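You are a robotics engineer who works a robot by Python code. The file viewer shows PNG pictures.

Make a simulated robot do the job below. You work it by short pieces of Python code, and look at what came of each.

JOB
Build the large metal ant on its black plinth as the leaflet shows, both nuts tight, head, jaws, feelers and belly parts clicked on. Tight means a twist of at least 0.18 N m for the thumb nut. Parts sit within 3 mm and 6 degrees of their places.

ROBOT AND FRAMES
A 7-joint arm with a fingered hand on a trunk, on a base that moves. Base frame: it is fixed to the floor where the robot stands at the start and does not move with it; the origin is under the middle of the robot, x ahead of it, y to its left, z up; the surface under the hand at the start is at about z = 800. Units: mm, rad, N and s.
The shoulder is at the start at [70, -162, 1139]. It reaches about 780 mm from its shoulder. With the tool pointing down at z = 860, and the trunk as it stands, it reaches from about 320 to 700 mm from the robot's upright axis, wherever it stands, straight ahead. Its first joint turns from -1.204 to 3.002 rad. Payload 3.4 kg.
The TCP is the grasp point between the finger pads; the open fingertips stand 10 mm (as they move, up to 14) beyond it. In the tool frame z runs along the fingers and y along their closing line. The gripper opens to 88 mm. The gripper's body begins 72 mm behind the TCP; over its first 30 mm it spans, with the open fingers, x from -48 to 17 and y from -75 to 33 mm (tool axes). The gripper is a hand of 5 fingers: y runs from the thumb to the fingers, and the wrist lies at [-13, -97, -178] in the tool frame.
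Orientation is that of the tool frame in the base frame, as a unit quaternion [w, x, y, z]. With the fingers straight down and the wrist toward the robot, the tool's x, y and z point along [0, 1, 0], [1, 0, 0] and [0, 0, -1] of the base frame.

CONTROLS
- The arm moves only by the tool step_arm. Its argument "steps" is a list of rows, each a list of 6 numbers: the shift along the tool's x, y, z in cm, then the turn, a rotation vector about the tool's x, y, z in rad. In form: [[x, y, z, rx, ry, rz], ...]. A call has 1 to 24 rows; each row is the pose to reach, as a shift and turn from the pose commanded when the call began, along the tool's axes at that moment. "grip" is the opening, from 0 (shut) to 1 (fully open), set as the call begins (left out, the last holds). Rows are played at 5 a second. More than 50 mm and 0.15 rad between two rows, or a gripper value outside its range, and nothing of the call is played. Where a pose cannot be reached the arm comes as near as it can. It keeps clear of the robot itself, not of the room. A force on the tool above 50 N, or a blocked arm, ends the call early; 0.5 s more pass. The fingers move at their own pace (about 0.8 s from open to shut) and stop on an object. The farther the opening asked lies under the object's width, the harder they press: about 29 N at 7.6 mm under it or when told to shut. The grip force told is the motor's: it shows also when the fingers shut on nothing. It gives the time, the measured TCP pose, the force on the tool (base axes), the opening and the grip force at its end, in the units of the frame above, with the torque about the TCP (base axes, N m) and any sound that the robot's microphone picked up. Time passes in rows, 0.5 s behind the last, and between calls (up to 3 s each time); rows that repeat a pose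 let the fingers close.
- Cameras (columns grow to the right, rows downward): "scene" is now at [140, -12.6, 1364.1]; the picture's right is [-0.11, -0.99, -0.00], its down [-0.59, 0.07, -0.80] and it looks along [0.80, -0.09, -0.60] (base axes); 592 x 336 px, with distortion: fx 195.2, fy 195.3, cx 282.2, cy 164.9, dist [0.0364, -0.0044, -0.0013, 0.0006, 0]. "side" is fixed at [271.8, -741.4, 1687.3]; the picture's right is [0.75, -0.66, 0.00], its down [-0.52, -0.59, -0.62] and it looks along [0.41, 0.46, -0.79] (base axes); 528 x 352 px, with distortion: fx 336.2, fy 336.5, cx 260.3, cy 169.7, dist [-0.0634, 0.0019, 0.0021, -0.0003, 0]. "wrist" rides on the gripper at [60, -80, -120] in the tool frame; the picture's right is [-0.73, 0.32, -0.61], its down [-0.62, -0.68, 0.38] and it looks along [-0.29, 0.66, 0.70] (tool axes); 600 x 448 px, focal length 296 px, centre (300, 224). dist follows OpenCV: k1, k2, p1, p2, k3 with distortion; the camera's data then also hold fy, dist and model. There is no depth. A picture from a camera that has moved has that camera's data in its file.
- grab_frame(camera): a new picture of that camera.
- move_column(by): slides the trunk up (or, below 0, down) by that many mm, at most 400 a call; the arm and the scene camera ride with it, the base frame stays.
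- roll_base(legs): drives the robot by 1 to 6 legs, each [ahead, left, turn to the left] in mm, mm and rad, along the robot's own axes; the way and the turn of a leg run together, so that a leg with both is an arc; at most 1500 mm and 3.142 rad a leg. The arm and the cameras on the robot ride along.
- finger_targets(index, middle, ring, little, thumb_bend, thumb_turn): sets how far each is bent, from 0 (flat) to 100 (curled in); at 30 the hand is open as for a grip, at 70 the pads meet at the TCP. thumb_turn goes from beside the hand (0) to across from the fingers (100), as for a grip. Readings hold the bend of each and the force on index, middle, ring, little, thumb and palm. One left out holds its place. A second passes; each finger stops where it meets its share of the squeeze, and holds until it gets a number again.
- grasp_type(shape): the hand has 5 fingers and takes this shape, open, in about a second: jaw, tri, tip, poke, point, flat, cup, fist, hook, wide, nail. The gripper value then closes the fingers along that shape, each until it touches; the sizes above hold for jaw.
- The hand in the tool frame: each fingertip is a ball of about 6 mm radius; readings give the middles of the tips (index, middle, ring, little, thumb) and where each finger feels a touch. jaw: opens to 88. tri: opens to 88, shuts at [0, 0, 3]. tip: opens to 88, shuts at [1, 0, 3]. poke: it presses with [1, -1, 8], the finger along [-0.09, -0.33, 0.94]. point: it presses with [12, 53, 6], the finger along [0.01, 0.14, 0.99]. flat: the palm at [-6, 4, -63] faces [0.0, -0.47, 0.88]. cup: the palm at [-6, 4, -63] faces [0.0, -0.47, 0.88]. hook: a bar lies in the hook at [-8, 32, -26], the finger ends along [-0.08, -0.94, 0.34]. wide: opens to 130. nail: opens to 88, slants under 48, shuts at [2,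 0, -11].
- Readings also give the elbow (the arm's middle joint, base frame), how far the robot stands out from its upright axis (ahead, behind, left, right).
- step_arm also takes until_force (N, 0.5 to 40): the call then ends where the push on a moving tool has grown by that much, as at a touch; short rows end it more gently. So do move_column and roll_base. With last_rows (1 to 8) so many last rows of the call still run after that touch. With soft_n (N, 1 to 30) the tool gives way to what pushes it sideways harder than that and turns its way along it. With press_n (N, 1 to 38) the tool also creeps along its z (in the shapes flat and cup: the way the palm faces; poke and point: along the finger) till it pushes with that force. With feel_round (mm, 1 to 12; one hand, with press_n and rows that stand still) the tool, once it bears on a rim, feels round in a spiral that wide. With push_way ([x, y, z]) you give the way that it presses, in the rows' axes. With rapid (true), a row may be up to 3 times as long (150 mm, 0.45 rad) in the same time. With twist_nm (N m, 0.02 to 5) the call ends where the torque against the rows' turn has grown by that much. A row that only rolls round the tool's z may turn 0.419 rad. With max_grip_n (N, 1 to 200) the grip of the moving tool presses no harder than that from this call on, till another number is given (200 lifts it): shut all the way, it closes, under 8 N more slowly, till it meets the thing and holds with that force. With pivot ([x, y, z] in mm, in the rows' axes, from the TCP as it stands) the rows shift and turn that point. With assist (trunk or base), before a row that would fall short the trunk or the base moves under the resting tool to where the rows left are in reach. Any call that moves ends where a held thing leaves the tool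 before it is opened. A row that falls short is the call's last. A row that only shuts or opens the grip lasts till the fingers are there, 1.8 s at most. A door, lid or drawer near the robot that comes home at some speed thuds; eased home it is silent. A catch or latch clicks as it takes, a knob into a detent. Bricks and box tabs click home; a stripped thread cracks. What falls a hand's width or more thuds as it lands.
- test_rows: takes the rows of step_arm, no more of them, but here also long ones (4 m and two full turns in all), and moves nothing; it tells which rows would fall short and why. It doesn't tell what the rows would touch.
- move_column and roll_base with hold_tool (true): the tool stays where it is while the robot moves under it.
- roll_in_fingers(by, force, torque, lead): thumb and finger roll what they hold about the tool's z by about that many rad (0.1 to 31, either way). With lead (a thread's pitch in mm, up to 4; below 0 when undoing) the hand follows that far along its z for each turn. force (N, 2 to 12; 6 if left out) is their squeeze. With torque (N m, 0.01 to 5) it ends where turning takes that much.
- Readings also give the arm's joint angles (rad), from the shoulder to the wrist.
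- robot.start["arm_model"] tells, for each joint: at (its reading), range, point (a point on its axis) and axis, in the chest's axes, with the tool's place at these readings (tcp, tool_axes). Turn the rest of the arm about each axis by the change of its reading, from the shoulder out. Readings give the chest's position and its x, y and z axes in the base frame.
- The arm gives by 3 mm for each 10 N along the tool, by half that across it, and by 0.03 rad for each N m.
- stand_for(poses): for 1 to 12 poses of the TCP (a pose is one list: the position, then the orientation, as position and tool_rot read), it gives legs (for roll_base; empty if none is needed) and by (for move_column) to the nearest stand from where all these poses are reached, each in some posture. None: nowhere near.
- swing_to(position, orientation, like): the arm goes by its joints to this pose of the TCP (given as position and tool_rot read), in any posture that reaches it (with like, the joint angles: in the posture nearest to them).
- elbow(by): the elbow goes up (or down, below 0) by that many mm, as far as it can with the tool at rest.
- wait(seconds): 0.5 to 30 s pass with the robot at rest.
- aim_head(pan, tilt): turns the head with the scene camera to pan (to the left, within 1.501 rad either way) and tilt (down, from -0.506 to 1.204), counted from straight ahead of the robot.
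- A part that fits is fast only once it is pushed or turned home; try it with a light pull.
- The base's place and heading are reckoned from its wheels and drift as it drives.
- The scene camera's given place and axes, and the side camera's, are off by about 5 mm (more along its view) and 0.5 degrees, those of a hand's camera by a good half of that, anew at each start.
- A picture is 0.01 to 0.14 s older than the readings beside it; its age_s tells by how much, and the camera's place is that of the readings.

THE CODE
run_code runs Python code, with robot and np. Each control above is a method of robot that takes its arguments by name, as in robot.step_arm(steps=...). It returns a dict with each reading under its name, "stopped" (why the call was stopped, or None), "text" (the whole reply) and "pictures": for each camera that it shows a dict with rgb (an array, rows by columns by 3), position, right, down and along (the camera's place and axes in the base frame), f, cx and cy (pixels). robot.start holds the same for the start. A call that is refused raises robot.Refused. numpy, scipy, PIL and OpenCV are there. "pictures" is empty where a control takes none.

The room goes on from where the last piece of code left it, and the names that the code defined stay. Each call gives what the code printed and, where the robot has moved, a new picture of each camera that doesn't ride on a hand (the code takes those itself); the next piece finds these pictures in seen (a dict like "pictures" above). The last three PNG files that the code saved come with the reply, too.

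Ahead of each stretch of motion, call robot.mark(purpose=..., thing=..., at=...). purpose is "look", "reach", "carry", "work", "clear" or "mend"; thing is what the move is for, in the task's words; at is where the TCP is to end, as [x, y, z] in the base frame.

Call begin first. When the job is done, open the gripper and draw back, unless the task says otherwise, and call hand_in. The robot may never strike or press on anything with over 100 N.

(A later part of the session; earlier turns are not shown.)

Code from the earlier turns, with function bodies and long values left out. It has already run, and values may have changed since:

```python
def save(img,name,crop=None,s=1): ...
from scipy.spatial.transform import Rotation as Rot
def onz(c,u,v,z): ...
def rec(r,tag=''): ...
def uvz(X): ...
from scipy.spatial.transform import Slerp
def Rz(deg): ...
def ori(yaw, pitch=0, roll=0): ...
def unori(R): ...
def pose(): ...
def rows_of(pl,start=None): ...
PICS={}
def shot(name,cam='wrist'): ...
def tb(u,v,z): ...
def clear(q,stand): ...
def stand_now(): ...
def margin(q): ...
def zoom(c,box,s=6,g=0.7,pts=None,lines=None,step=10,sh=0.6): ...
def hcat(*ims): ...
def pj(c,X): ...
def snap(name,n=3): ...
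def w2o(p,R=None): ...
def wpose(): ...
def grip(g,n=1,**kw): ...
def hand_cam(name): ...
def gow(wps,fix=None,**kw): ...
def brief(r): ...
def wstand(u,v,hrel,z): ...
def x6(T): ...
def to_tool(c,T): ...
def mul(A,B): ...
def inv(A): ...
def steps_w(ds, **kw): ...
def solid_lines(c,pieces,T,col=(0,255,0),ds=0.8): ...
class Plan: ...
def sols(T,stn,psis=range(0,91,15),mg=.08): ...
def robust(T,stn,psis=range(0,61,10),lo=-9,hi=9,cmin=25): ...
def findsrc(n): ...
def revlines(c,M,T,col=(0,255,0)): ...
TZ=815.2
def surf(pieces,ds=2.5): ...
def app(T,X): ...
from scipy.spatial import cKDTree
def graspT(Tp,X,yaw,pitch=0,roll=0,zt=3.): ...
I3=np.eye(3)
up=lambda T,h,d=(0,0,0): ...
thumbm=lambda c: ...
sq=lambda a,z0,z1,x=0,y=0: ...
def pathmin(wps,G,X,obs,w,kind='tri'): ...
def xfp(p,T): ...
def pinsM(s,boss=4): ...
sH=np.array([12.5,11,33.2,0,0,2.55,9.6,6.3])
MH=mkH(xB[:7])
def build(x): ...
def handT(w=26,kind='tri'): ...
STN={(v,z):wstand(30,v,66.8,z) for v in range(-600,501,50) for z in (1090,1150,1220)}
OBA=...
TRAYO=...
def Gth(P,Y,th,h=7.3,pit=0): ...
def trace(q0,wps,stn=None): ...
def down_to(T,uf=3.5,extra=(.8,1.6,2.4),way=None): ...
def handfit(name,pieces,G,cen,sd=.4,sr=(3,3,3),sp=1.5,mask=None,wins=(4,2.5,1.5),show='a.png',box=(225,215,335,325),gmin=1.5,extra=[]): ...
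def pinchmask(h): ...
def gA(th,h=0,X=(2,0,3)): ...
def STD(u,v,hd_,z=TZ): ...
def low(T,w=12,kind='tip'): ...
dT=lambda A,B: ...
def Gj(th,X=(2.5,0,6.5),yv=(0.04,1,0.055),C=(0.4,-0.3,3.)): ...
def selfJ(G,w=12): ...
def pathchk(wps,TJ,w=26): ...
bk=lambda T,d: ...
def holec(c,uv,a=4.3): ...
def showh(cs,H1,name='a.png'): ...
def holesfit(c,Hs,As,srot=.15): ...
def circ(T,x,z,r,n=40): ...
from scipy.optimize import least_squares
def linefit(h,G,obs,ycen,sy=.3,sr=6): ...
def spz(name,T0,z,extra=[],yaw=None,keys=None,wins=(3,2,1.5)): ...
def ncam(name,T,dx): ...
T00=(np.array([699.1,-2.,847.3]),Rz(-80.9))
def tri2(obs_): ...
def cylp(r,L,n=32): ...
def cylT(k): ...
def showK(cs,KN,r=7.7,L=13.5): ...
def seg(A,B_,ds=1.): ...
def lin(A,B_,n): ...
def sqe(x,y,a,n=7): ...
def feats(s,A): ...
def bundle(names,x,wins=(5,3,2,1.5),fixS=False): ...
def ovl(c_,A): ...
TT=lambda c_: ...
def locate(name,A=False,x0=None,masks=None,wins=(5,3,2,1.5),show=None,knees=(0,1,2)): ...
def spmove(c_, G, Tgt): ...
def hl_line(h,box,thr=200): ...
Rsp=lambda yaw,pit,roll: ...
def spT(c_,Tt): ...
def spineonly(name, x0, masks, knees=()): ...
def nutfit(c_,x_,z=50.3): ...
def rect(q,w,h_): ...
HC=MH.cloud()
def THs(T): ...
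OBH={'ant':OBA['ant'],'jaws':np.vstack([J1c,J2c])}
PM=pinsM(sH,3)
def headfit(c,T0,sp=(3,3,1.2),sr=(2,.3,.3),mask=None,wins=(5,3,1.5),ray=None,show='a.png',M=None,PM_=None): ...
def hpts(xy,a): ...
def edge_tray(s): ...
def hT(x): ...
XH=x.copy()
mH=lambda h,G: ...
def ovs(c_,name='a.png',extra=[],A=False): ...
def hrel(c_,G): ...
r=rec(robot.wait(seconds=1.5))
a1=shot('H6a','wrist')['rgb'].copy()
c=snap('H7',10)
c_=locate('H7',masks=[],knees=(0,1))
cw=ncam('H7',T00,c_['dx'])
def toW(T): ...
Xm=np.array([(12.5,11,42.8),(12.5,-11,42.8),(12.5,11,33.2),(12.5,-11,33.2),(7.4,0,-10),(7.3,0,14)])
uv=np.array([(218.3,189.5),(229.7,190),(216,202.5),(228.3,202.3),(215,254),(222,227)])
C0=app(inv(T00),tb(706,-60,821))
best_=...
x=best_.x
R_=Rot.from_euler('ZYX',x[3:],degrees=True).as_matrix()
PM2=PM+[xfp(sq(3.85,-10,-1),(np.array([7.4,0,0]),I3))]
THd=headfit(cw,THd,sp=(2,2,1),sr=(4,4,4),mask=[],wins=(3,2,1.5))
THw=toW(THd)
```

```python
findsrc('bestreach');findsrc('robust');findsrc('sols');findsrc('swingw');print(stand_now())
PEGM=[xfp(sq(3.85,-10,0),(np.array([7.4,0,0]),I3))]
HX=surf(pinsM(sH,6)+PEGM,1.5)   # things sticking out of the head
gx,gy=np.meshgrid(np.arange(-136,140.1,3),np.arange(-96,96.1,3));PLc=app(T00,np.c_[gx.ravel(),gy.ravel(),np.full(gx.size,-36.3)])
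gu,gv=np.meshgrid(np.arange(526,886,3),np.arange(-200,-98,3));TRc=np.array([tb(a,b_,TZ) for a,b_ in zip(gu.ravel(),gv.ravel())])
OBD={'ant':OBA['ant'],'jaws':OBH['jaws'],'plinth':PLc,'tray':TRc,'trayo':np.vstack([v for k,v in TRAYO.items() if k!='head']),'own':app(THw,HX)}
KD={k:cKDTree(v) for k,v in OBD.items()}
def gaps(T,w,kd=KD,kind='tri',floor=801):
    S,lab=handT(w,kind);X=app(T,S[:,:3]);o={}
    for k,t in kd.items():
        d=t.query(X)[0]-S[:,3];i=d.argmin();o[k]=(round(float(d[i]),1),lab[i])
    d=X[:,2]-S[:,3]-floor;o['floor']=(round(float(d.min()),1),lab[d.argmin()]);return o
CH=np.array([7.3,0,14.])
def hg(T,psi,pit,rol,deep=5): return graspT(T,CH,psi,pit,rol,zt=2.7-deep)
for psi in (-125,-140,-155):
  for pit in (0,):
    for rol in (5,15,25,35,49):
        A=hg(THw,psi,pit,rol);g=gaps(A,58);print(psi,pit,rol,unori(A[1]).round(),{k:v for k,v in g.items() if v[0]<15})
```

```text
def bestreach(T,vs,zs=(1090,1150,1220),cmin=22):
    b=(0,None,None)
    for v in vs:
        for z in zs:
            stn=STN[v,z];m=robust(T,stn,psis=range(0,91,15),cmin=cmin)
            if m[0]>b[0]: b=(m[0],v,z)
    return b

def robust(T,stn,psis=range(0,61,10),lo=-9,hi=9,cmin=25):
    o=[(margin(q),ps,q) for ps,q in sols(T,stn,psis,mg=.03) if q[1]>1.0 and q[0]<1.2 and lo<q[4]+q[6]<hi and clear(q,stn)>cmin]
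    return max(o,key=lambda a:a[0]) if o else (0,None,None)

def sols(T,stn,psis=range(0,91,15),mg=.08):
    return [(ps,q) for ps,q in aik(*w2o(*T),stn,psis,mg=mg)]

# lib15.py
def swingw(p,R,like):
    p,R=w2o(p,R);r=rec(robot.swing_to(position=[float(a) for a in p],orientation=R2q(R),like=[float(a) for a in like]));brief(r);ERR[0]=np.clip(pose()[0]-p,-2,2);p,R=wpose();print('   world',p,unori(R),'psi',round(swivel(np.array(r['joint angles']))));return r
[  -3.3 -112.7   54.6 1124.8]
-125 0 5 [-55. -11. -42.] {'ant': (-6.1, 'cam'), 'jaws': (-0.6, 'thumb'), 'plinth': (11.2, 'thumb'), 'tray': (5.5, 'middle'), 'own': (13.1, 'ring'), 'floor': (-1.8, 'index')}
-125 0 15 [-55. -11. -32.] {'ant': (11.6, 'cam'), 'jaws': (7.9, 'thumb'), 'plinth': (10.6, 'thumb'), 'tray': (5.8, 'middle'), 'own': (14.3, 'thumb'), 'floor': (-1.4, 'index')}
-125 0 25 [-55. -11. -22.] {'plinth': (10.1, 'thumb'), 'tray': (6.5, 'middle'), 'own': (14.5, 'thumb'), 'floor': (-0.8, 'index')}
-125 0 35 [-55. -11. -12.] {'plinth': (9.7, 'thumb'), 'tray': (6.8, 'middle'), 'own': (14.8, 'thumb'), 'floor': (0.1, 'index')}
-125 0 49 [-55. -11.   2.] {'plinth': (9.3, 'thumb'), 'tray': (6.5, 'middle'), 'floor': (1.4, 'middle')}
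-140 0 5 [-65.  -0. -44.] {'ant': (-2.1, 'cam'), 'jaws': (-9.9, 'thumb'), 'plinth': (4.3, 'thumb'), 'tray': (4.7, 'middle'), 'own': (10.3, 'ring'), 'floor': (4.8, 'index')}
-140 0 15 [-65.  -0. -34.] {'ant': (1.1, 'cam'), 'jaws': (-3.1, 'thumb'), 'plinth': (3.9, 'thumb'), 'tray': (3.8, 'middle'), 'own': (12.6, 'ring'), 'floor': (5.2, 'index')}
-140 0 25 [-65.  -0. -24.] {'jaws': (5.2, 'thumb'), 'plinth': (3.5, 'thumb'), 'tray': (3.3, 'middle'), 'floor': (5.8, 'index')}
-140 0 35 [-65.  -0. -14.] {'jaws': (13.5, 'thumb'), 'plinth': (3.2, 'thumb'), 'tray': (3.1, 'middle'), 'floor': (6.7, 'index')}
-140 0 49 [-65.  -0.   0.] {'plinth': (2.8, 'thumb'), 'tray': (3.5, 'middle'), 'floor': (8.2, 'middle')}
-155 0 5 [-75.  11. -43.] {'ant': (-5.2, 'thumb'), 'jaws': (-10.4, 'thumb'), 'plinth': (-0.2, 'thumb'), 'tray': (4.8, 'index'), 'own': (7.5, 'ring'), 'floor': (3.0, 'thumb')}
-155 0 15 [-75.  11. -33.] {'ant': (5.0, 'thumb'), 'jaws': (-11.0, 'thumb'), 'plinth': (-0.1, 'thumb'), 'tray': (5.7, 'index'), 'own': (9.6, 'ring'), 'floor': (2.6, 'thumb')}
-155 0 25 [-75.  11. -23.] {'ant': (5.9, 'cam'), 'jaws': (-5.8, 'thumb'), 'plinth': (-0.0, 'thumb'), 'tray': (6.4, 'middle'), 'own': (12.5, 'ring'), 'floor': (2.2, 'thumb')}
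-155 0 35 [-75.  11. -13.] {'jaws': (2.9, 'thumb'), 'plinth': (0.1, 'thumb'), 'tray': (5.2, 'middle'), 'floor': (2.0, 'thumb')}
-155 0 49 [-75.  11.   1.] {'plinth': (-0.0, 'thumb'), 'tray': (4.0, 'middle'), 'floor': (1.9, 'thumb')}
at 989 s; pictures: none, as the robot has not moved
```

```python
CW=app(THw,CH);HOL={v:np.r_[XH[2*j:2*j+2],TZ] for j,v in enumerate((-149,-214,-274,-355))}
def THt(v,hd_,h=0): R_=Rz(hd_);return (HOL[v]+[0,0,.38+h]-R_@[7.4,0,0],R_)
gu,gv=np.meshgrid(np.arange(526,886,3),np.arange(-497,-98,3))
KT={'trayo':KD['trayo'],'ant':KD['ant']}
stn=stand_now();rows=[]
for yaw in (-65,-58,-50,-42,-34):
  for pit in (-5,0,5):
    for rol in (-30,-20,-10):
        R_=ori(yaw,pit,rol);A=(CW+R_[:,2]*(4.5-2.7),R_);g=gaps(A,57);G_=mul(inv(A),THw);m=min(v[0] for v in g.values());k=min(g,key=lambda k:g[k][0])
        if m<3.5: continue
        B=mul(THt(-149,169.6),inv(G_));g2=gaps(B,45,KT,floor=TZ);cl=G_[1].T[:,1]
        print(yaw,pit,rol,'gap',m,k,g[k][1],'| close dir',cl.round(2),'pick mg %.2f'%robust(A,stn)[0],'| place',unori(B[1]).round(),g2['floor'],g2['trayo'],['%.2f'%robust(mul(THt(v,169.6),inv(G_)),stn)[0] for v in HOL])
```

```text
-65 -5 -10 gap 3.8 tray middle | close dir [-0.72 -0.69 -0.05] pick mg 0.06 | place [33. -3. 39.] (-2.2, 'middle') (9.0, 'middle') ['0.41', '0.09', '0.00', '0.00']
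-65 0 -20 gap 3.9 tray middle | close dir [-0.77 -0.64  0.  ] pick mg 0.00 | place [30.  0. 29.] (0.0, 'middle') (11.4, 'middle') ['0.65', '0.42', '0.05', '0.00']
-65 0 -10 gap 3.7 plinth thumb | close dir [-0.77 -0.64  0.  ] pick mg 0.03 | place [30.  0. 39.] (-0.5, 'middle') (9.3, 'middle') ['0.43', '0.13', '0.00', '0.00']
-58 -5 -20 gap 3.7 floor index | close dir [-0.66 -0.75  0.04] pick mg 0.00 | place [38.  2. 28.] (1.0, 'middle') (13.8, 'ring') ['0.57', '0.34', '0.00', '0.00']
-58 -5 -10 gap 4.7 floor index | close dir [-0.66 -0.75  0.04] pick mg 0.13 | place [38.  2. 38.] (0.5, 'middle') (8.9, 'ring') ['0.31', '0.00', '0.00', '0.00']
-58 0 -20 gap 5.2 plinth thumb | close dir [-0.71 -0.7   0.1 ] pick mg 0.00 | place [34.  5. 28.] (0.5, 'thumb') (14.6, 'middle') ['0.56', '0.33', '0.00', '0.00']
-58 0 -10 gap 4.9 plinth thumb | close dir [-0.71 -0.7   0.1 ] pick mg 0.10 | place [34.  5. 38.] (0.9, 'thumb') (11.5, 'ring') ['0.33', '0.00', '0.00', '0.00']
-58 5 -20 gap 4.2 plinth thumb | close dir [-0.75 -0.65  0.15] pick mg 0.00 | place [30.  9. 29.] (-1.2, 'thumb') (14.1, 'middle') ['0.58', '0.31', '0.00', '0.00']
-58 5 -10 gap 4.0 plinth thumb | close dir [-0.75 -0.65  0.15] pick mg 0.06 | place [30.  9. 39.] (-0.8, 'thumb') (12.6, 'middle') ['0.34', '0.00', '0.00', '0.00']
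-50 -5 -20 gap 3.7 floor index | close dir [-0.59 -0.8   0.14] pick mg 0.00 | place [43.  8. 27.] (-0.8, 'thumb') (15.3, 'ring') ['0.48', '0.19', '0.00', '0.00']
-50 -5 -10 gap 4.7 floor index | close dir [-0.59 -0.8   0.14] pick mg 0.20 | place [43.  8. 37.] (-0.5, 'thumb') (9.6, 'ring') ['0.18', '0.00', '0.00', '0.00']
-50 0 -20 gap 6.7 floor index | close dir [-0.63 -0.75  0.2 ] pick mg 0.00 | place [40. 11. 27.] (-2.5, 'thumb') (17.0, 'ring') ['0.44', '0.18', '0.00', '0.00']
-50 0 -10 gap 7.0 plinth thumb | close dir [-0.63 -0.75  0.2 ] pick mg 0.17 | place [40. 11. 37.] (-2.1, 'thumb') (11.4, 'ring') ['0.19', '0.00', '0.00', '0.00']
-50 5 -20 gap 5.1 ant cam | close dir [-0.67 -0.7   0.25] pick mg 0.00 | place [36. 15. 28.] (-4.1, 'thumb') (17.8, 'middle') ['0.45', '0.14', '0.00', '0.00']
-50 5 -10 gap 6.1 plinth thumb | close dir [-0.67 -0.7   0.25] pick mg 0.14 | place [36. 15. 38.] (-3.7, 'thumb') (13.6, 'ring') ['0.16', '0.00', '0.00', '0.00']
-42 -5 -20 gap 3.7 floor index | close dir [-0.49 -0.84  0.24] pick mg 0.07 | place [49. 14. 25.] (-3.7, 'thumb') (17.4, 'ring') ['0.36', '0.00', '0.00', '0.00']
-42 -5 -10 gap 4.7 floor index | close dir [-0.49 -0.84  0.24] pick mg 0.28 | place [49. 14. 35.] (-3.4, 'thumb') (11.2, 'ring') ['0.00', '0.00', '0.00', '0.00']
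-42 0 -20 gap 6.7 floor index | close dir [-0.54 -0.79  0.3 ] pick mg 0.06 | place [45. 17. 26.] (-5.4, 'thumb') (18.4, 'ring') ['0.32', '0.00', '0.00', '0.00']
-42 0 -10 gap 7.7 floor index | close dir [-0.54 -0.79  0.3 ] pick mg 0.26 | place [45. 17. 36.] (-5.0, 'thumb') (12.4, 'ring') ['0.00', '0.00', '0.00', '0.00']
-42 5 -20 gap 6.3 floor thumb | close dir [-0.58 -0.74  0.35] pick mg 0.04 | place [41. 21. 27.] (-6.9, 'thumb') (19.7, 'ring') ['0.28', '0.00', '0.00', '0.00']
-42 5 -10 gap 6.1 floor thumb | close dir [-0.58 -0.74  0.35] pick mg 0.22 | place [41. 21. 37.] (-6.6, 'thumb') (13.8, 'ring') ['0.00', '0.00', '0.00', '0.00']
-34 -5 -20 gap 3.7 floor index | close dir [-0.39 -0.86  0.33] pick mg 0.15 | place [55. 19. 23.] (-6.4, 'thumb') (19.9, 'ring') ['0.20', '0.00', '0.00', '0.00']
-34 -5 -10 gap 4.7 floor index | close dir [-0.39 -0.86  0.33] pick mg 0.37 | place [55. 19. 33.] (-6.1, 'thumb') (12.0, 'little') ['0.00', '0.00', '0.00', '0.00']
-34 0 -20 gap 6.7 floor index | close dir [-0.44 -0.81  0.39] pick mg 0.14 | place [51. 23. 24.] (-8.0, 'thumb') (20.3, 'ring') ['0.17', '0.00', '0.00', '0.00']
-34 0 -10 gap 7.7 floor index | close dir [-0.44 -0.81  0.39] pick mg 0.36 | place [51. 23. 34.] (-7.7, 'thumb') (13.6, 'little') ['0.00', '0.00', '0.00', '0.00']
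-34 5 -10 gap 6.1 floor thumb | close dir [-0.48 -0.76  0.45] pick mg 0.32 | place [47. 26. 36.] (-9.2, 'thumb') (14.8, 'ring') ['0.05', '0.00', '0.00', '0.00']
at 989 s; pictures: none, as the robot has not moved
```

```python
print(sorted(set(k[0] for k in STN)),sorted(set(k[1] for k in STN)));findsrc('wstand');findsrc('roll');findsrc('column');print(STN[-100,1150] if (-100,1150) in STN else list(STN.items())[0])
def stnv(v,z,u=25.5,h=66.75): s=stand_now().copy();s[:2]=wstand(u,v,h,0)[:2];s[3]=z;return s
print(stnv(-116.5,1125))
for (yaw,pit,rol) in ((-55,-1,-18),(-52,0,-10)):
    R_=ori(yaw,pit,rol);A=(CW+R_[:,2]*(4.5-2.7),R_);G_=mul(inv(A),THw);B=mul(THt(-149,169.6),inv(G_))
    A2=hg(THt(-149,169.6),90,0,0);A3=hg(THt(-149,169.6),105,0,0);E2=hg(THs(T00),90,0,4)
    print(yaw,pit,rol,unori(A2[1]).round())
    for v in (-250,-116.5,0,100):
        for z in (1050,1125,1200):
            s=stnv(v,z);print('  ',v,z,['%.2f'%robust(T,s,psis=range(0,81,10))[0] for T in (A,B,A2,A3,E2)])
```

```text
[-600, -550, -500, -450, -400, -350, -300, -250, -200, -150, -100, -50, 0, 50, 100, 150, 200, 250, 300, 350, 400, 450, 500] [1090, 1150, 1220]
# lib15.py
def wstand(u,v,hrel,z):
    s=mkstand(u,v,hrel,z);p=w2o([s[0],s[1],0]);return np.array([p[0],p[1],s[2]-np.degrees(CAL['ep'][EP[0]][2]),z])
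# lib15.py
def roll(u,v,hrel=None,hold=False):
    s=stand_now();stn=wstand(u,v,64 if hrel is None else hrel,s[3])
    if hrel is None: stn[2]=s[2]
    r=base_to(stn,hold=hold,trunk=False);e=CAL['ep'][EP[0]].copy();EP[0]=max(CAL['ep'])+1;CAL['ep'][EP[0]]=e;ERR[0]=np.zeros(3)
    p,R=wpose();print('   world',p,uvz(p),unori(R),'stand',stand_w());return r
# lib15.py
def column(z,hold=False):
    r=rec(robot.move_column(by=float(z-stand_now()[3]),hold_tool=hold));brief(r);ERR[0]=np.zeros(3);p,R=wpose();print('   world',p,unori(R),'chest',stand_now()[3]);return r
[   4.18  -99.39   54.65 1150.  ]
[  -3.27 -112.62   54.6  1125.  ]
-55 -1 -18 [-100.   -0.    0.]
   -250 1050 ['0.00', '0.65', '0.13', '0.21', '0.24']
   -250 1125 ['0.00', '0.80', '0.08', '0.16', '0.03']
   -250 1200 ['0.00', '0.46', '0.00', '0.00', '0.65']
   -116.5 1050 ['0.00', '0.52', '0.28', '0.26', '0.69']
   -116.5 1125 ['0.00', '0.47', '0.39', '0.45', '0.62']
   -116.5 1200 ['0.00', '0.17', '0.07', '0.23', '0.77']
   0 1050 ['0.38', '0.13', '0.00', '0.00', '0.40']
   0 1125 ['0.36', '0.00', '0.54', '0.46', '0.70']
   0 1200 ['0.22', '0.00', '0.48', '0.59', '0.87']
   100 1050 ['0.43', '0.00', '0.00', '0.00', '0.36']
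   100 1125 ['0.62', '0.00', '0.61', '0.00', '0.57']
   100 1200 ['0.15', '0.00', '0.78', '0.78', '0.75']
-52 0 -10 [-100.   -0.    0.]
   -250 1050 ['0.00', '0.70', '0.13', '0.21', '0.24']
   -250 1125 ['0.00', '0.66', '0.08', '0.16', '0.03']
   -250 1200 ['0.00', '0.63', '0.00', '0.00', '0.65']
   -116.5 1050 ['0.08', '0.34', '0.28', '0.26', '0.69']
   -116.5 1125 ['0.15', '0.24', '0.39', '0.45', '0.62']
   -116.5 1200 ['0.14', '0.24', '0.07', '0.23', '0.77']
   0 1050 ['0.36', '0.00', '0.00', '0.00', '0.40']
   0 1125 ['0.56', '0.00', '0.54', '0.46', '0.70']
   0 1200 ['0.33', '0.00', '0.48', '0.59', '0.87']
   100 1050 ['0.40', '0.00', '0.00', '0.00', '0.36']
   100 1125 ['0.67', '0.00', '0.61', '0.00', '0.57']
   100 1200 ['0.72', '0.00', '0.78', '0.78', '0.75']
at 989 s; pictures: none, as the robot has not moved
```

```python
for (yaw,pit,rol) in ((-55,-1,-18),(-58,-2,-14),(-52,-2,-14),(-52,-2,-20)):
    R_=ori(yaw,pit,rol);A=(CW+R_[:,2]*(4.5-2.7),R_);G_=mul(inv(A),THw);B=mul(THt(-149,169.6),inv(G_));A2=hg(THt(-149,169.6),90,0,0)
    print(yaw,pit,rol,min(v[0] for v in gaps(A,57).values()),unori(B[1]).round())
    for v in (-90,-70,-50,-30):
        print('  ',v,[(z,['%.2f'%robust(T,stnv(v,z),psis=range(0,81,8))[0] for T in (A,B,A2)]) for z in (1080,1125,1170)])
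```

```text
-55 -1 -18 6.2 [37.  7. 30.]
   -90 [(1080, ['0.27', '0.48', '0.39']), (1125, ['0.06', '0.39', '0.43']), (1170, ['0.00', '0.25', '0.36'])]
   -70 [(1080, ['0.31', '0.42', '0.41']), (1125, ['0.13', '0.32', '0.45']), (1170, ['0.00', '0.05', '0.40'])]
   -50 [(1080, ['0.36', '0.35', '0.42']), (1125, ['0.21', '0.22', '0.47']), (1170, ['0.00', '0.07', '0.49'])]
   -30 [(1080, ['0.43', '0.26', '0.44']), (1125, ['0.30', '0.08', '0.50']), (1170, ['0.00', '0.10', '0.50'])]
-58 -2 -14 5.4 [36.  4. 34.]
   -90 [(1080, ['0.33', '0.41', '0.39']), (1125, ['0.12', '0.33', '0.43']), (1170, ['0.00', '0.17', '0.36'])]
   -70 [(1080, ['0.36', '0.35', '0.41']), (1125, ['0.20', '0.26', '0.45']), (1170, ['0.00', '0.18', '0.40'])]
   -50 [(1080, ['0.41', '0.26', '0.42']), (1125, ['0.29', '0.14', '0.47']), (1170, ['0.00', '0.17', '0.49'])]
   -30 [(1080, ['0.45', '0.19', '0.44']), (1125, ['0.35', '0.00', '0.50']), (1170, ['0.00', '0.12', '0.50'])]
-52 -2 -14 6.1 [40.  9. 34.]
   -90 [(1080, ['0.38', '0.33', '0.39']), (1125, ['0.19', '0.23', '0.43']), (1170, ['0.05', '0.22', '0.36'])]
   -70 [(1080, ['0.42', '0.25', '0.41']), (1125, ['0.27', '0.13', '0.45']), (1170, ['0.00', '0.19', '0.40'])]
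   -50 [(1080, ['0.44', '0.18', '0.42']), (1125, ['0.37', '0.04', '0.47']), (1170, ['0.03', '0.12', '0.49'])]
   -30 [(1080, ['0.46', '0.08', '0.44']), (1125, ['0.41', '0.04', '0.50']), (1170, ['0.11', '0.00', '0.50'])]
-52 -2 -20 5.5 [40.  9. 28.]
   -90 [(1080, ['0.27', '0.48', '0.39']), (1125, ['0.05', '0.40', '0.43']), (1170, ['0.00', '0.25', '0.36'])]
   -70 [(1080, ['0.32', '0.42', '0.41']), (1125, ['0.12', '0.32', '0.45']), (1170, ['0.00', '0.04', '0.40'])]
   -50 [(1080, ['0.36', '0.35', '0.42']), (1125, ['0.20', '0.21', '0.47']), (1170, ['0.00', '0.06', '0.49'])]
   -30 [(1080, ['0.42', '0.26', '0.44']), (1125, ['0.30', '0.11', '0.50']), (1170, ['0.00', '0.10', '0.50'])]
at 989 s; pictures: none, as the robot has not moved
```

```python
def seq(yaw,pit,rol,v,z,deep=4.5,psi2=90,quiet=False):
    R_=ori(yaw,pit,rol);A=(CW+R_[:,2]*(deep-2.7),R_);G_=mul(inv(A),THw);B=mul(THt(-149,169.6,2),inv(G_));A2=hg(THt(-149,169.6),psi2,0,0);G2_=mul(inv(A2),THt(-149,169.6));E2=mul(THs(T00),inv(G2_))
    pl=Plan();pl.stand(v=None if v is None else v,z=z,u=25.5,hold=True)
    pl.go([up(bk(A,45),15),bk(A,40),A],'pick').go([up(A,38),up(B,35),B],'tray').go([bk(B,45),up(A2,55),A2],'pick2').go([up(A2,45),(tb(680,-70,900),ori(-40,0,0)),up(E2,45),E2],'place')
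    print([ '%.2f'%robust(T,pl.stn,psis=range(0,81,8))[0] for T in (A,B,A2,E2)])
seq(-55,-1,-15,None,1080);seq(-55,-1,-15,-75,1080);seq(-55,-1,-15,-75,1100)
```

```text
stand    ok clr  56 mg 0.35 |q6| 0.60 [ 0.56  2.22 -1.19  2.   -2.08  0.6  -1.6 ] psi 48 clr 56 [ 655. -106.  901.] [-6.  1.  4.]
pick     ok clr  24 mg 0.10 |q6| 0.61 [-0.9   2.05  0.03  1.25 -1.51  1.24 -1.31] psi 36 clr 24 [709. -59. 820.] [-55.  -1. -15.]
tray     FAIL clr  25 mg 0.02 |q6| 0.25 [ 2.44  2.4  -1.83  1.79 -1.64  1.39 -2.98] psi 130 clr 96 [601. -99. 869.] [24. -1. 31.]
pick2    FAIL clr  44 mg 0.02 |q6| 1.29 [-0.29  2.   -0.58  1.61 -1.4   1.3  -0.48] psi 35 clr 44 [ 639. -149.  827.] [-100.   -0.    0.]
place    ok clr  36 mg 0.10 |q6| 0.58 [-0.42  1.97 -0.22  1.55 -1.88  0.58 -1.87] psi 47 clr 36 [713.  56. 859.] [ 9. -0.  0.]
['0.24', '0.49', '0.37', '0.69']
stand    ok clr  56 mg 0.27 |q6| 0.43 [ 0.55  2.29 -1.31  1.98 -2.08  0.43 -1.64] psi 42 clr 56 [ 655. -106.  901.] [-6.  1.  4.]
pick     ok clr  23 mg 0.10 |q6| 0.45 [-0.69  1.94 -0.11  1.32 -1.63  1.25 -1.31] psi 41 clr 23 [709. -59. 820.] [-55.  -1. -15.]
tray     FAIL clr  24 mg 0.02 |q6| 0.27 [ 2.35  2.43 -1.76  1.79 -1.61  1.39 -2.98] psi 127 clr 79 [598. -85. 873.] [21. -2. 30.]
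pick2    FAIL clr  39 mg 0.02 |q6| 1.15 [-0.01  1.98 -0.85  1.63 -1.49  1.3  -0.52] psi 37 clr 39 [ 639. -149.  827.] [-100.   -0.   -0.]
place    ok clr  30 mg 0.10 |q6| 0.61 [-0.05  1.9  -0.51  1.61 -1.92  0.61 -1.96] psi 53 clr 30 [713.  56. 859.] [ 9. -0.  0.]
['0.36', '0.36', '0.40', '0.70']
stand    ok clr  56 mg 0.32 |q6| 0.46 [ 0.6   2.24 -1.36  1.98 -2.19  0.46 -1.57] psi 43 clr 56 [ 655. -106.  901.] [-6.  1.  4.]
pick     ok clr  27 mg 0.10 |q6| 0.47 [-0.81  1.91 -0.01  1.3  -1.66  1.23 -1.3 ] psi 41 clr 27 [709. -59. 820.] [-55.  -1. -15.]
tray     FAIL clr  27 mg 0.02 |q6| 0.12 [ 2.38  2.45 -1.79  1.79 -1.65  1.39 -2.98] psi 128 clr 73 [596. -83. 878.] [21. -3. 30.]
pick2    FAIL clr  42 mg 0.02 |q6| 1.20 [-0.01  1.92 -0.85  1.61 -1.53  1.3  -0.5 ] psi 39 clr 42 [ 639. -149.  827.] [-100.   -0.   -0.]
place    ok clr  34 mg 0.10 |q6| 0.60 [-0.1   1.85 -0.49  1.6  -1.99  0.6  -1.91] psi 54 clr 34 [713.  56. 859.] [ 9. -0.  0.]
['0.30', '0.34', '0.42', '0.74']
at 989 s; pictures: none, as the robot has not moved
```

```python
R_=ori(-55,-1,-15);A=(CW+R_[:,2]*1.8,R_);G_=mul(inv(A),THw);B=mul(THt(-149,169.6,2),inv(G_));A2=hg(THt(-149,169.6),90,0,0)
def interp(T1,T2,t): return (T1[0]+(T2[0]-T1[0])*t,Slerp([0,1],Rot.from_matrix([T1[1],T2[1]]))(t).as_matrix())
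for s,l in ((stnv(-116.5,1080),'here 1080'),(stnv(-75,1080),'-75 1080')):
    print(l)
    for n_,T in (('A',A),('.25',interp(up(A,38),up(B,35),.25)),('.5',interp(up(A,38),up(B,35),.5)),('.75',interp(up(A,38),up(B,35),.75)),('B+',up(B,35)),('B',B),('A2',A2)):
        print('  ',n_,[(ps,round(margin(q),2),round(clear(q,s))) for ps,q in sols(T,s,range(0,131,10),mg=.03) if q[1]>1 and abs(q[4])<2.9 and q[4]<0])
def trows(wps):
    st=pose();rows=rows_of([w2o(*w) for w in wps],st);r=robot.test_rows(steps=rows);print(r['text'] if isinstance(r,dict) else r)
trows([up(bk(A,45),15),bk(A,20),A,up(A,38)]+[interp(up(A,38),up(B,35),t) for t in (.25,.5,.75,1)]+[B,bk(B,45)]+[interp(bk(B,45),up(A2,55),t) for t in (.25,.5,.75,1)]+[A2])
```

```text
here 1080
   A [(0, 0.15, 25), (10, 0.2, 27), (20, 0.23, 27), (30, 0.24, 25), (40, 0.13, 24)]
   .25 [(0, 0.15, 44), (10, 0.24, 47), (20, 0.33, 49), (30, 0.42, 51), (40, 0.51, 53), (50, 0.42, 55), (60, 0.28, 56), (70, 0.15, 58)]
   .5 [(0, 0.23, 73), (10, 0.29, 80), (20, 0.34, 86), (30, 0.4, 91), (40, 0.44, 94), (50, 0.49, 96), (60, 0.52, 98), (70, 0.53, 98), (80, 0.48, 98), (90, 0.34, 98), (100, 0.21, 98), (110, 0.08, 98), (110, 0.08, 98)]
   .75 [(0, 0.37, 126), (10, 0.4, 126), (20, 0.41, 126), (30, 0.19, 126), (50, 0.25, 125), (90, 0.05, 125), (100, 0.08, 125), (110, 0.08, 125), (120, 0.07, 125), (130, 0.04, 125)]
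   B+ [(0, 0.2, 130), (10, 0.29, 146), (20, 0.37, 159), (30, 0.19, 169), (60, 0.47, 182), (70, 0.44, 183), (80, 0.4, 182), (90, 0.32, 180), (100, 0.24, 176), (110, 0.14, 170), (120, 0.03, 162)]
   B [(0, 0.22, 121), (10, 0.31, 137), (20, 0.39, 152), (30, 0.19, 162), (60, 0.5, 176), (70, 0.46, 177), (80, 0.41, 177), (90, 0.34, 175), (100, 0.26, 171), (110, 0.16, 166), (120, 0.06, 159)]
   A2 [(0, 0.23, 30), (10, 0.32, 33), (20, 0.32, 37), (30, 0.19, 42), (40, 0.05, 47)]
-75 1080
   A [(0, 0.23, 32), (10, 0.3, 33), (20, 0.36, 31), (30, 0.29, 27), (40, 0.17, 23), (50, 0.06, 21)]
   .25 [(0, 0.2, 45), (10, 0.27, 46), (20, 0.35, 47), (30, 0.43, 48), (40, 0.5, 49), (50, 0.46, 50), (60, 0.33, 51), (70, 0.2, 52), (80, 0.07, 52)]
   .5 [(0, 0.27, 69), (10, 0.31, 75), (20, 0.17, 81), (30, 0.38, 86), (40, 0.41, 90), (50, 0.43, 92), (60, 0.44, 94), (70, 0.45, 95), (80, 0.44, 96), (90, 0.38, 97), (100, 0.24, 97), (110, 0.11, 97)]
   .75 [(0, 0.41, 118), (10, 0.41, 126), (20, 0.41, 126), (30, 0.12, 126), (50, 0.39, 125), (60, 0.18, 125)]
   B+ [(0, 0.12, 109), (10, 0.2, 124), (20, 0.26, 137), (30, 0.13, 147), (60, 0.35, 160), (70, 0.32, 161), (80, 0.27, 159), (90, 0.21, 157), (100, 0.13, 152), (110, 0.05, 147)]
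   B [(0, 0.14, 101), (10, 0.22, 115), (20, 0.28, 128), (30, 0.13, 138), (60, 0.36, 153), (70, 0.33, 154), (80, 0.29, 153), (90, 0.22, 151), (100, 0.15, 147), (110, 0.06, 141)]
   A2 [(0, 0.28, 31), (10, 0.36, 32), (20, 0.16, 34), (20, 0.35, 34), (30, 0.22, 37), (40, 0.08, 40)]
every row is in reach
fingertips at the last pose, as now bent (base frame): [[599.0, -275.0, 826.0], [581.0, -272.0, 826.0], [570.0, -266.0, 881.0], [560.0, -263.0, 885.0], [590.0, -277.0, 828.0]]
at 989 s; pictures: scene, side
```

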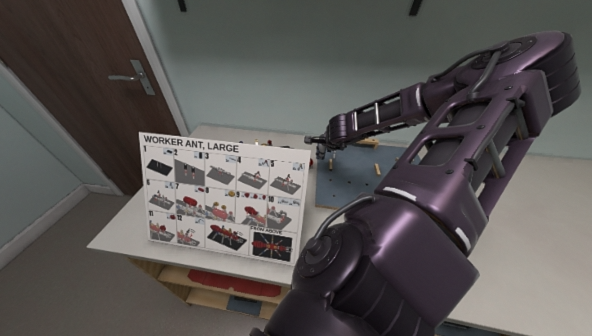

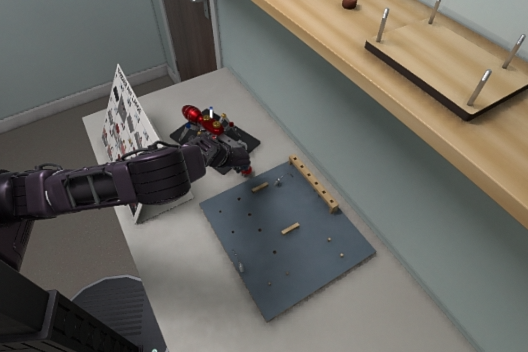

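```python
R_=ori(-53,-2,-14);A=(CW+R_[:,2]*1.8,R_);G_=mul(inv(A),THw);B=mul(THt(-149,169.6,2),inv(G_));s=stand_now()
for T in (bk(A,42),A): print([(ps,round(margin(q),2),round(clear(q,s)),q.round(1)) for ps,q in sols(T,s,range(0,71,10),mg=.0) if q[1]>1 and q[4]<0])
print(gaps(A,58),unori(B[1]),gaps(B,45,KT,floor=TZ))
wps=[up(bk(A,50),22),bk(A,42),A];print(pathmin(wps,None,None,{**OBD,'head':app(THw,HC)},60))
```

```text
[(0, 0.12, 57, array([-1. ,  2.4, -0.4,  1.2, -0.9,  0.8, -1.5])), (10, 0.17, 59, array([-1. ,  2.3, -0.3,  1.2, -1.1,  0.9, -1.4])), (20, 0.2, 59, array([-1. ,  2.2, -0.2,  1.2, -1.3,  1. , -1.4])), (30, 0.22, 55, array([-0.9,  2.1, -0. ,  1.2, -1.4,  1.1, -1.4])), (40, 0.17, 51, array([-0.9,  2. ,  0.1,  1.2, -1.6,  1.2, -1.3])), (50, 0.07, 46, array([-1. ,  1.9,  0.3,  1.2, -1.7,  1.3, -1.4]))]
[(0, 0.02, 37, array([-1.1,  2.3, -0.3,  1.2, -1. ,  0.8, -1.4])), (10, 0.06, 39, array([-1.1,  2.2, -0.2,  1.2, -1.2,  0.9, -1.3])), (20, 0.08, 38, array([-1.1,  2.1, -0.1,  1.2, -1.3,  1. , -1.3])), (30, 0.08, 35, array([-1.1,  2.1,  0.1,  1.2, -1.5,  1.1, -1.3])), (40, 0.04, 32, array([-1.1,  2. ,  0.3,  1.2, -1.6,  1.2, -1.3])), (60, 0.01, 30, array([ 1.7,  1.3, -2.3,  1.2, -1.9,  1.4, -1.3]))]
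{'ant': (28.8, 'cam'), 'jaws': (21.4, 'thumb'), 'plinth': (6.5, 'thumb'), 'tray': (6.7, 'middle'), 'trayo': (48.6, 'middle'), 'own': (17.2, 'index'), 'floor': (6.1, 'index')} [39.06  7.86 33.64] {'trayo': (14.1, 'ring'), 'ant': (136.1, 'index'), 'floor': (1.5, 'thumb')}
{'ant': (np.float64(27.2), 99), 'jaws': (np.float64(20.5), 99), 'plinth': (np.float64(4.3), 99), 'tray': (np.float64(8.0), 99), 'trayo': (np.float64(49.9), 99), 'own': (np.float64(15.1), 99), 'head': (np.float64(4.6), 99)}
at 989 s; pictures: none, as the robot has not moved
```

```python
robot.mark(purpose='mend',thing='head (pick it up from the table)',at=[float(a) for a in A[0]])
r=gow([up(bk(A,50),22),(*bk(A,42),12)],grip=0.66,max_grip_n=8,fix=0,w=.11);print(r['fingertips'])
c=snap('H8',8);b=(180,215,330,365)
save(hcat(zoom(c,b,4),zoom(c,b,4,lines=revlines(c,MH,THw)+solid_lines(c,PM2,THw,ds=.6))),'a.png');save(c['rgb'],'b.png')
```

```text
t 993.0 F [0.2, -0.6, 0.7] T [0.03, 0.01, 0.06] w 57.9 ff 0.1 [0.0, 0.0, 0.0, 0.0, 0.0, 0.0] q [-0.866, 2.014, 0.051, 1.265, -1.566, 1.234, -1.326]
   world [ 695.41 -186.03  862.8 ] [-52.88  -2.01 -14.08] err [ 0.18 -1.66  2.1 ] psi 39 clear 55
[[8.6, 35.0, 2.6], [-6.7, 34.9, 3.7], [-21.2, -6.0, -45.9], [-31.0, -6.5, -51.5], [-0.2, -35.8, 2.8]]
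at 993 s; pictures: scene, side, a.png, b.png
```

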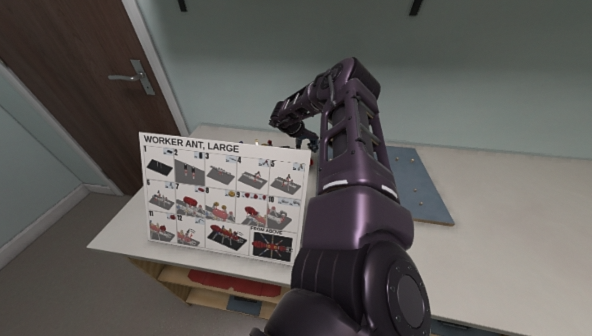

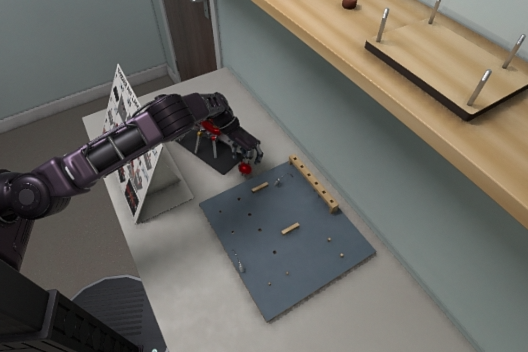

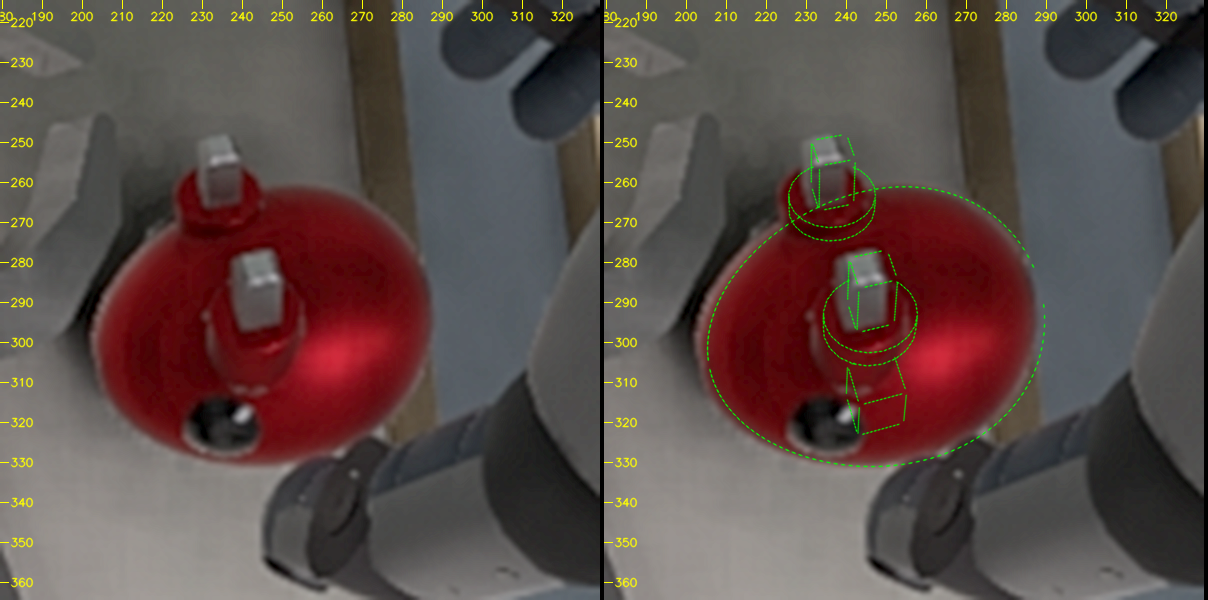

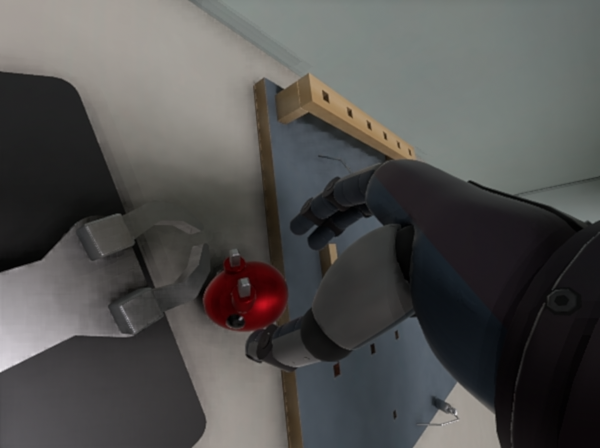

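```python
TH8=headfit(c,THw,sp=(2,2,1.2),sr=(2,2,2),show=None);CW8=app(TH8,CH);print(CW8-CW,x6(TH8))
A=(CW8+R_[:,2]*1.8+R_[:,1]*.5,R_);p,R=wpose();d=A[0]-p;print(d,R.T@d)
rv=Rot.from_matrix(R.T@A[1]).as_rotvec();dz=R[:,2]*(d@R[:,2]);dl=d-dz
rows=[np.r_[R.T@(dz*a+dl*b_)/10,rv*b_] for a,b_ in ((.12,.6),(.35,1),(.6,1),(.8,1),(.93,1),(1,1))]
r=rec(robot.step_arm(steps=[[float(a) for a in x_] for x_ in rows],grip=0.635));brief(r);print(wpose()[0]-p,r['fingertips'])
c=snap('H9',8);TH9=headfit(c,TH8,sp=(2,2,1.2),sr=(2,2,2));G_=to_tool(c,TH9);print(x6(G_),app(G_,CH));save(c['rgb'],'b.png')
```

```text
headfit [ 0.48  0.99 -1.44 -0.38 -0.73 -0.37] sd [0.11 0.33 0.46 0.34 0.3  0.36] n 119 280 med 0.33
[ 0.48  0.99 -1.44] [ 677.07 -198.81  814.33   84.97   28.31   40.23]
[ -8.41  -2.73 -44.28] [ 2.69 -1.34 45.06]
t 994.5 F [-0.1, -0.9, 0.2] T [-0.03, 0.0, 0.03] w 56.4 ff 0.1 [0.1, 0.1, 0.0, 0.0, 0.1, 0.0] q [-1.033, 2.054, 0.042, 1.257, -1.513, 1.093, -1.243]
[ -7.16  -1.78 -44.1 ] [[8.1, 33.6, 2.4], [-6.8, 34.4, 3.0], [-21.2, -6.0, -45.9], [-31.0, -6.5, -51.5], [-0.4, -34.6, 2.2]]
headfit [ 0.53  0.53  0.36  0.03  0.49 -0.5 ] sd [0.14 0.41 0.47 0.34 0.42 0.44] n 54 255 med 0.36
[ -13.42    2.34    7.32  -43.37  -20.29 -152.32] [-0.85 -0.59 -1.77]
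at 995 s; pictures: scene, side, a.png, b.png
```

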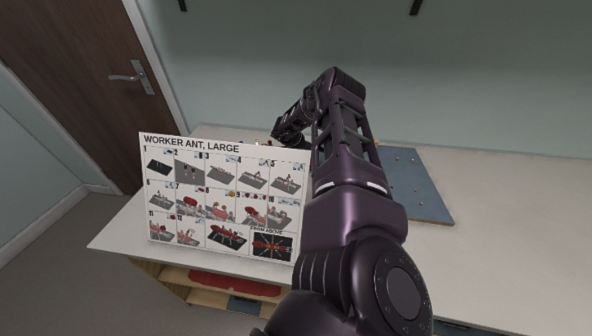

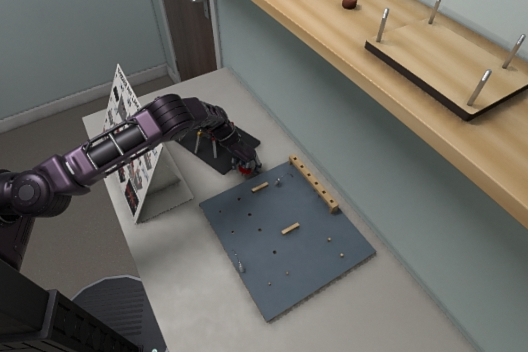

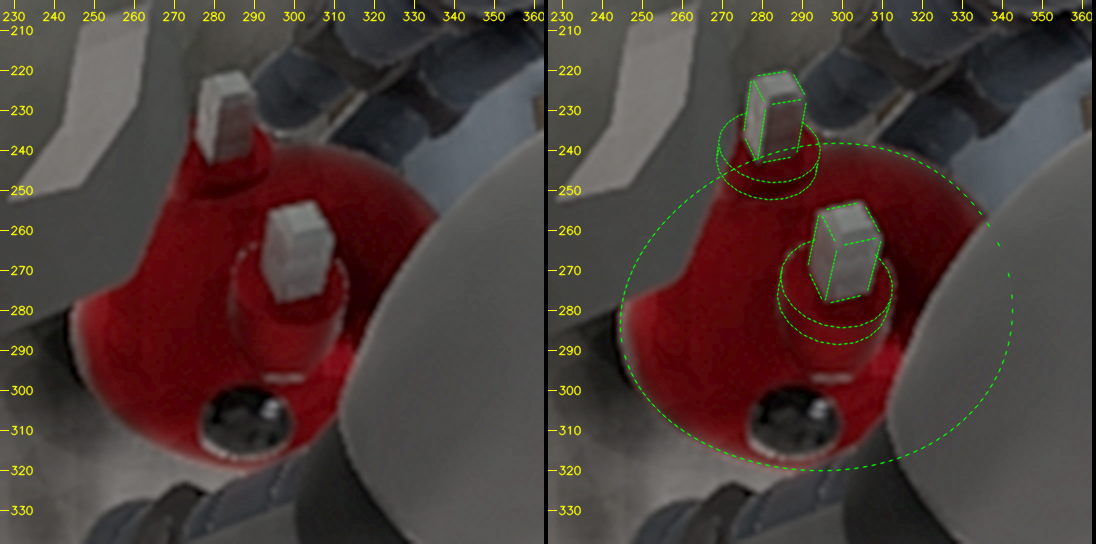

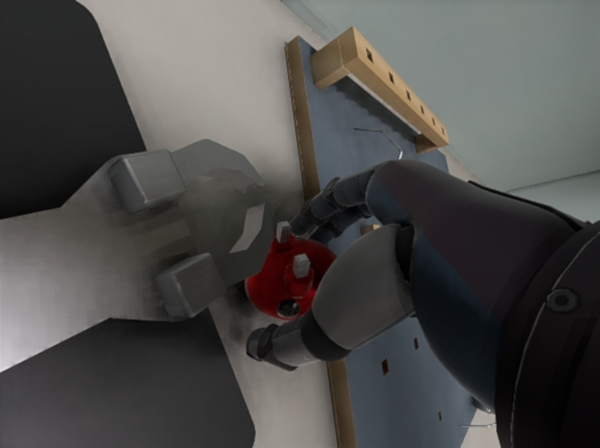

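```python
r=grip(0,6,max_grip_n=8)
c=snap('H10',8);h=hand_cam('H10');jm_=[np.array([[230,200],[275,200],[274,238],[262,272],[244,281],[230,281]])]
G10h=headfit(h,G_,sp=(2,2,2),sr=(4,4,4),ray=.7,mask=thumbm(h)+jm_);print(x6(G10h),app(G10h,CH))
```

```text
t 996.9 F [0.8, 0.2, 0.3] T [0.02, -0.03, -0.01] w 35.7 ff 6.8 [2.6, 3.7, 0.0, 0.0, 6.5, 0.0] q [-1.033, 2.053, 0.042, 1.258, -1.513, 1.093, -1.243]
   > mean force: [0.14, -0.09, -0.09]
   > touch: [[5.1, 18.9, 2.0], [-7.1, 20.3, 1.9], -, -, [0.6, -21.4, 2.4]]
   tips [[8.0, 21.7, 3.5], [-7.0, 24.0, 4.0], [-20.9, -4.8, -54.1], [-31.3, -5.6, -57.9], [-0.3, -26.7, 2.0]]
headfit [-0.2  -1.03  0.07  0.46 -2.08 -1.57] sd [0.22 0.33 0.44 0.48 0.43 0.51] n 40 206 med 0.38
[ -13.18    1.28    7.97  -42.78  -18.23 -154.07] [-1.04 -1.61 -1.7 ]
at 997 s; pictures: scene, side, a.png
```

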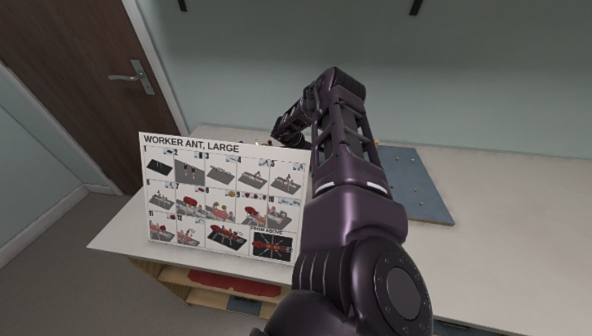

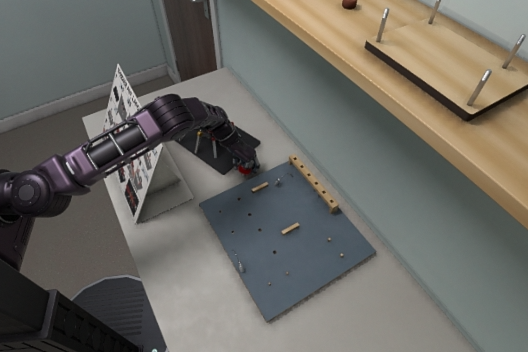

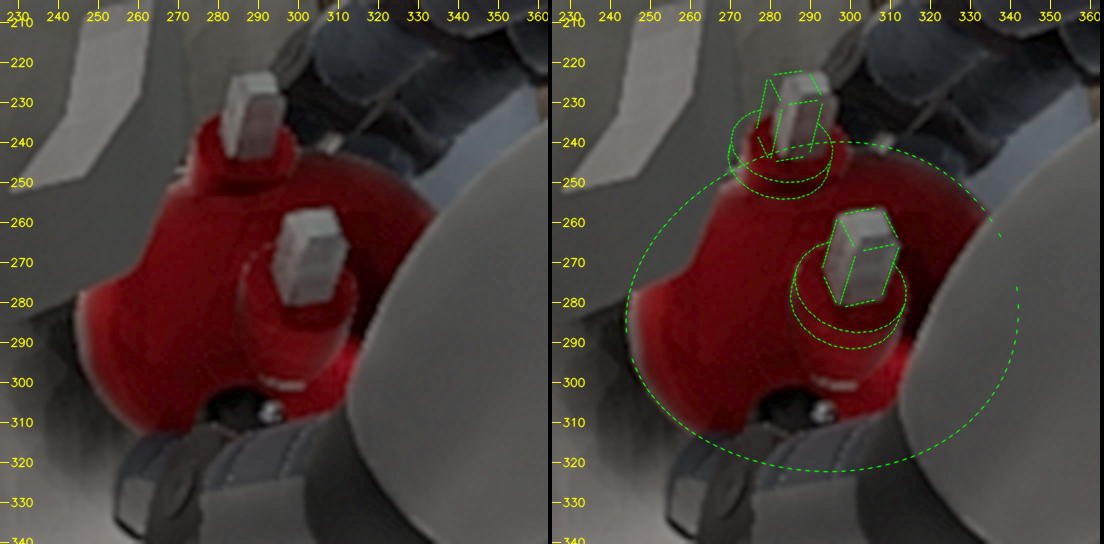

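```python
G10h=headfit(h,G10h,sp=(2,2,2),sr=(6,6,6),ray=.7,mask=thumbm(h)+jm_,wins=(7,5,3,1.5));print(x6(G10h),app(G10h,CH))
HALL=np.vstack([HC,HX]);B=mul(THt(-149,169.6,0),inv(G10h));print(unori(B[1]),gaps(B,42,KT,floor=TZ))
p,R=wpose();L1_=(p+[1,-4,14],R)
OB2={k:v for k,v in OBD.items() if k!='own'}
wps=[L1_,(p+[-6,-20,34],interp((p,R),B,.12)[1]),up(interp((p,R),B,.6),36),up(B,28),up(B,17)]
print(pathmin(wps,G10h,HALL,OB2,42));trows(wps+[B])
```

```text
headfit [-1.4  -0.14 -0.98 -5.03  0.72  0.93] sd [0.19 0.32 0.44 0.3  0.41 0.45] n 40 280 med 0.34
[ -15.07    0.56    6.5   -38.28  -21.02 -154.62] [-2.44 -1.76 -2.69]
[43.89  7.8  31.65] {'trayo': (13.2, 'ring'), 'ant': (134.5, 'middle'), 'floor': (0.4, 'thumb')}
{'ant': (np.float64(26.6), np.float64(32.1)), 'jaws': (np.float64(18.0), np.float64(22.4)), 'plinth': (np.float64(10.2), np.float64(17.6)), 'tray': (np.float64(14.9), np.float64(7.4)), 'trayo': (np.float64(28.1), np.float64(25.3))}
every row is in reach
fingertips at the last pose, as now bent (base frame): [[597.0, -250.0, 832.0], [609.0, -256.0, 824.0], [612.0, -310.0, 862.0], [619.0, -319.0, 860.0], [568.0, -287.0, 822.0]]
at 997 s; pictures: scene, side, a.png
```

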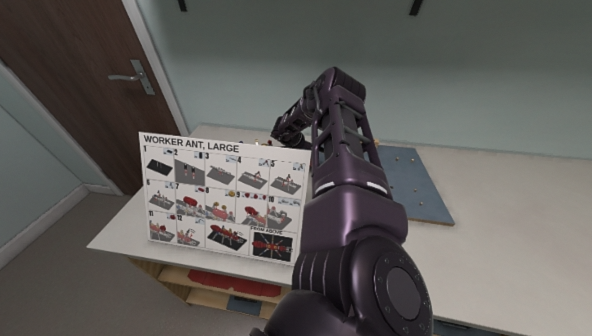

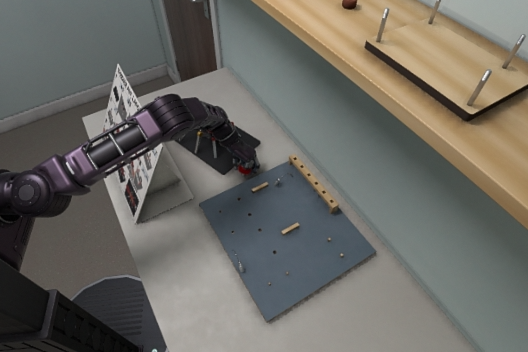

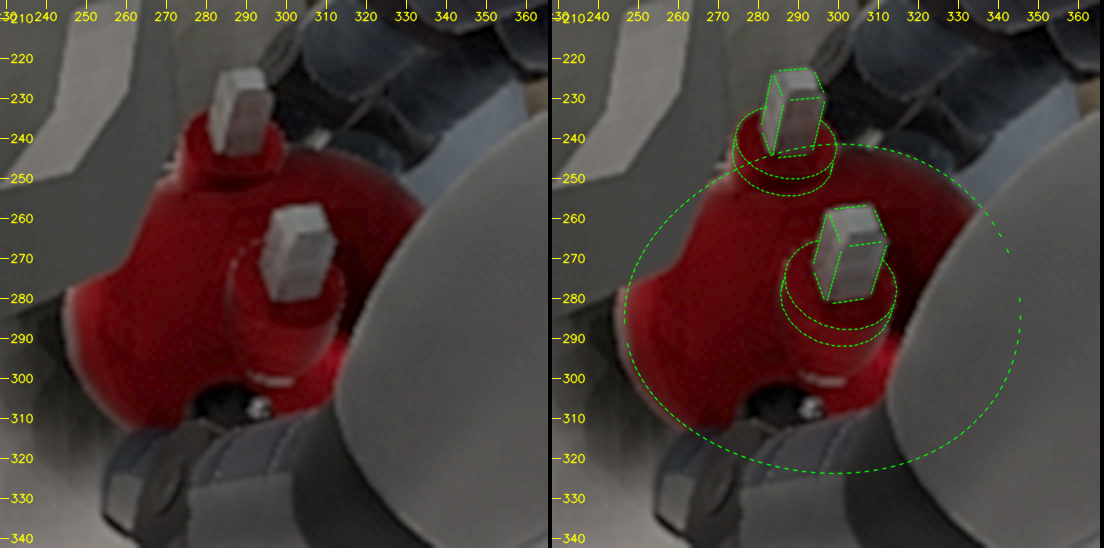

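```python
robot.mark(purpose='mend',thing='head (stand it in its tray hole)',at=[float(a) for a in B[0]])
r=steps_w([(0,-.3,1.5),(.3,-1.3,5),(.8,-3,9.5),(1,-4,13)]);print(r['fingertips'])
c=snap('H11',6);h=hand_cam('H11');jm_=[np.array([[230,200],[270,200],[262,262],[244,285],[230,285]])]
G11h=headfit(h,G10h,sp=(2,2,2),sr=(6,6,6),ray=.7,mask=thumbm(h)+jm_,wins=(7,5,3,1.5));print(x6(G11h),app(G11h,CH))
```

```text
t 998.1 F [-0.2, 1.1, -0.5] T [-0.01, 0.02, 0.0] w 34.8 ff 7.8 [2.8, 4.7, 0.0, 0.1, 7.6, 0.0] q [-0.963, 2.042, 0.007, 1.278, -1.525, 1.115, -1.257]
   > touch: [[5.0, 18.2, 1.4], [-6.7, 20.3, 2.2], -, -, [0.2, -21.6, 2.4]]
   moved [-0.19 -4.21 10.8 ] world [ 687.96 -192.22  829.4 ] [-53.32  -1.77 -13.91] clear 41
[[7.2, 21.1, 2.8], [-6.5, 23.7, 3.4], [-22.6, -3.6, -54.9], [-31.4, -3.8, -59.1], [-0.1, -27.2, 2.8]]
headfit [-0.13 -0.41 -0.14 -0.8   1.1   0.33] sd [0.18 0.33 0.44 0.29 0.41 0.43] n 44 283 med 0.36
[ -15.41    0.17    6.07  -38.01  -22.36 -154.38] [-2.57 -2.17 -2.83]
at 998 s; pictures: scene, side, a.png
```

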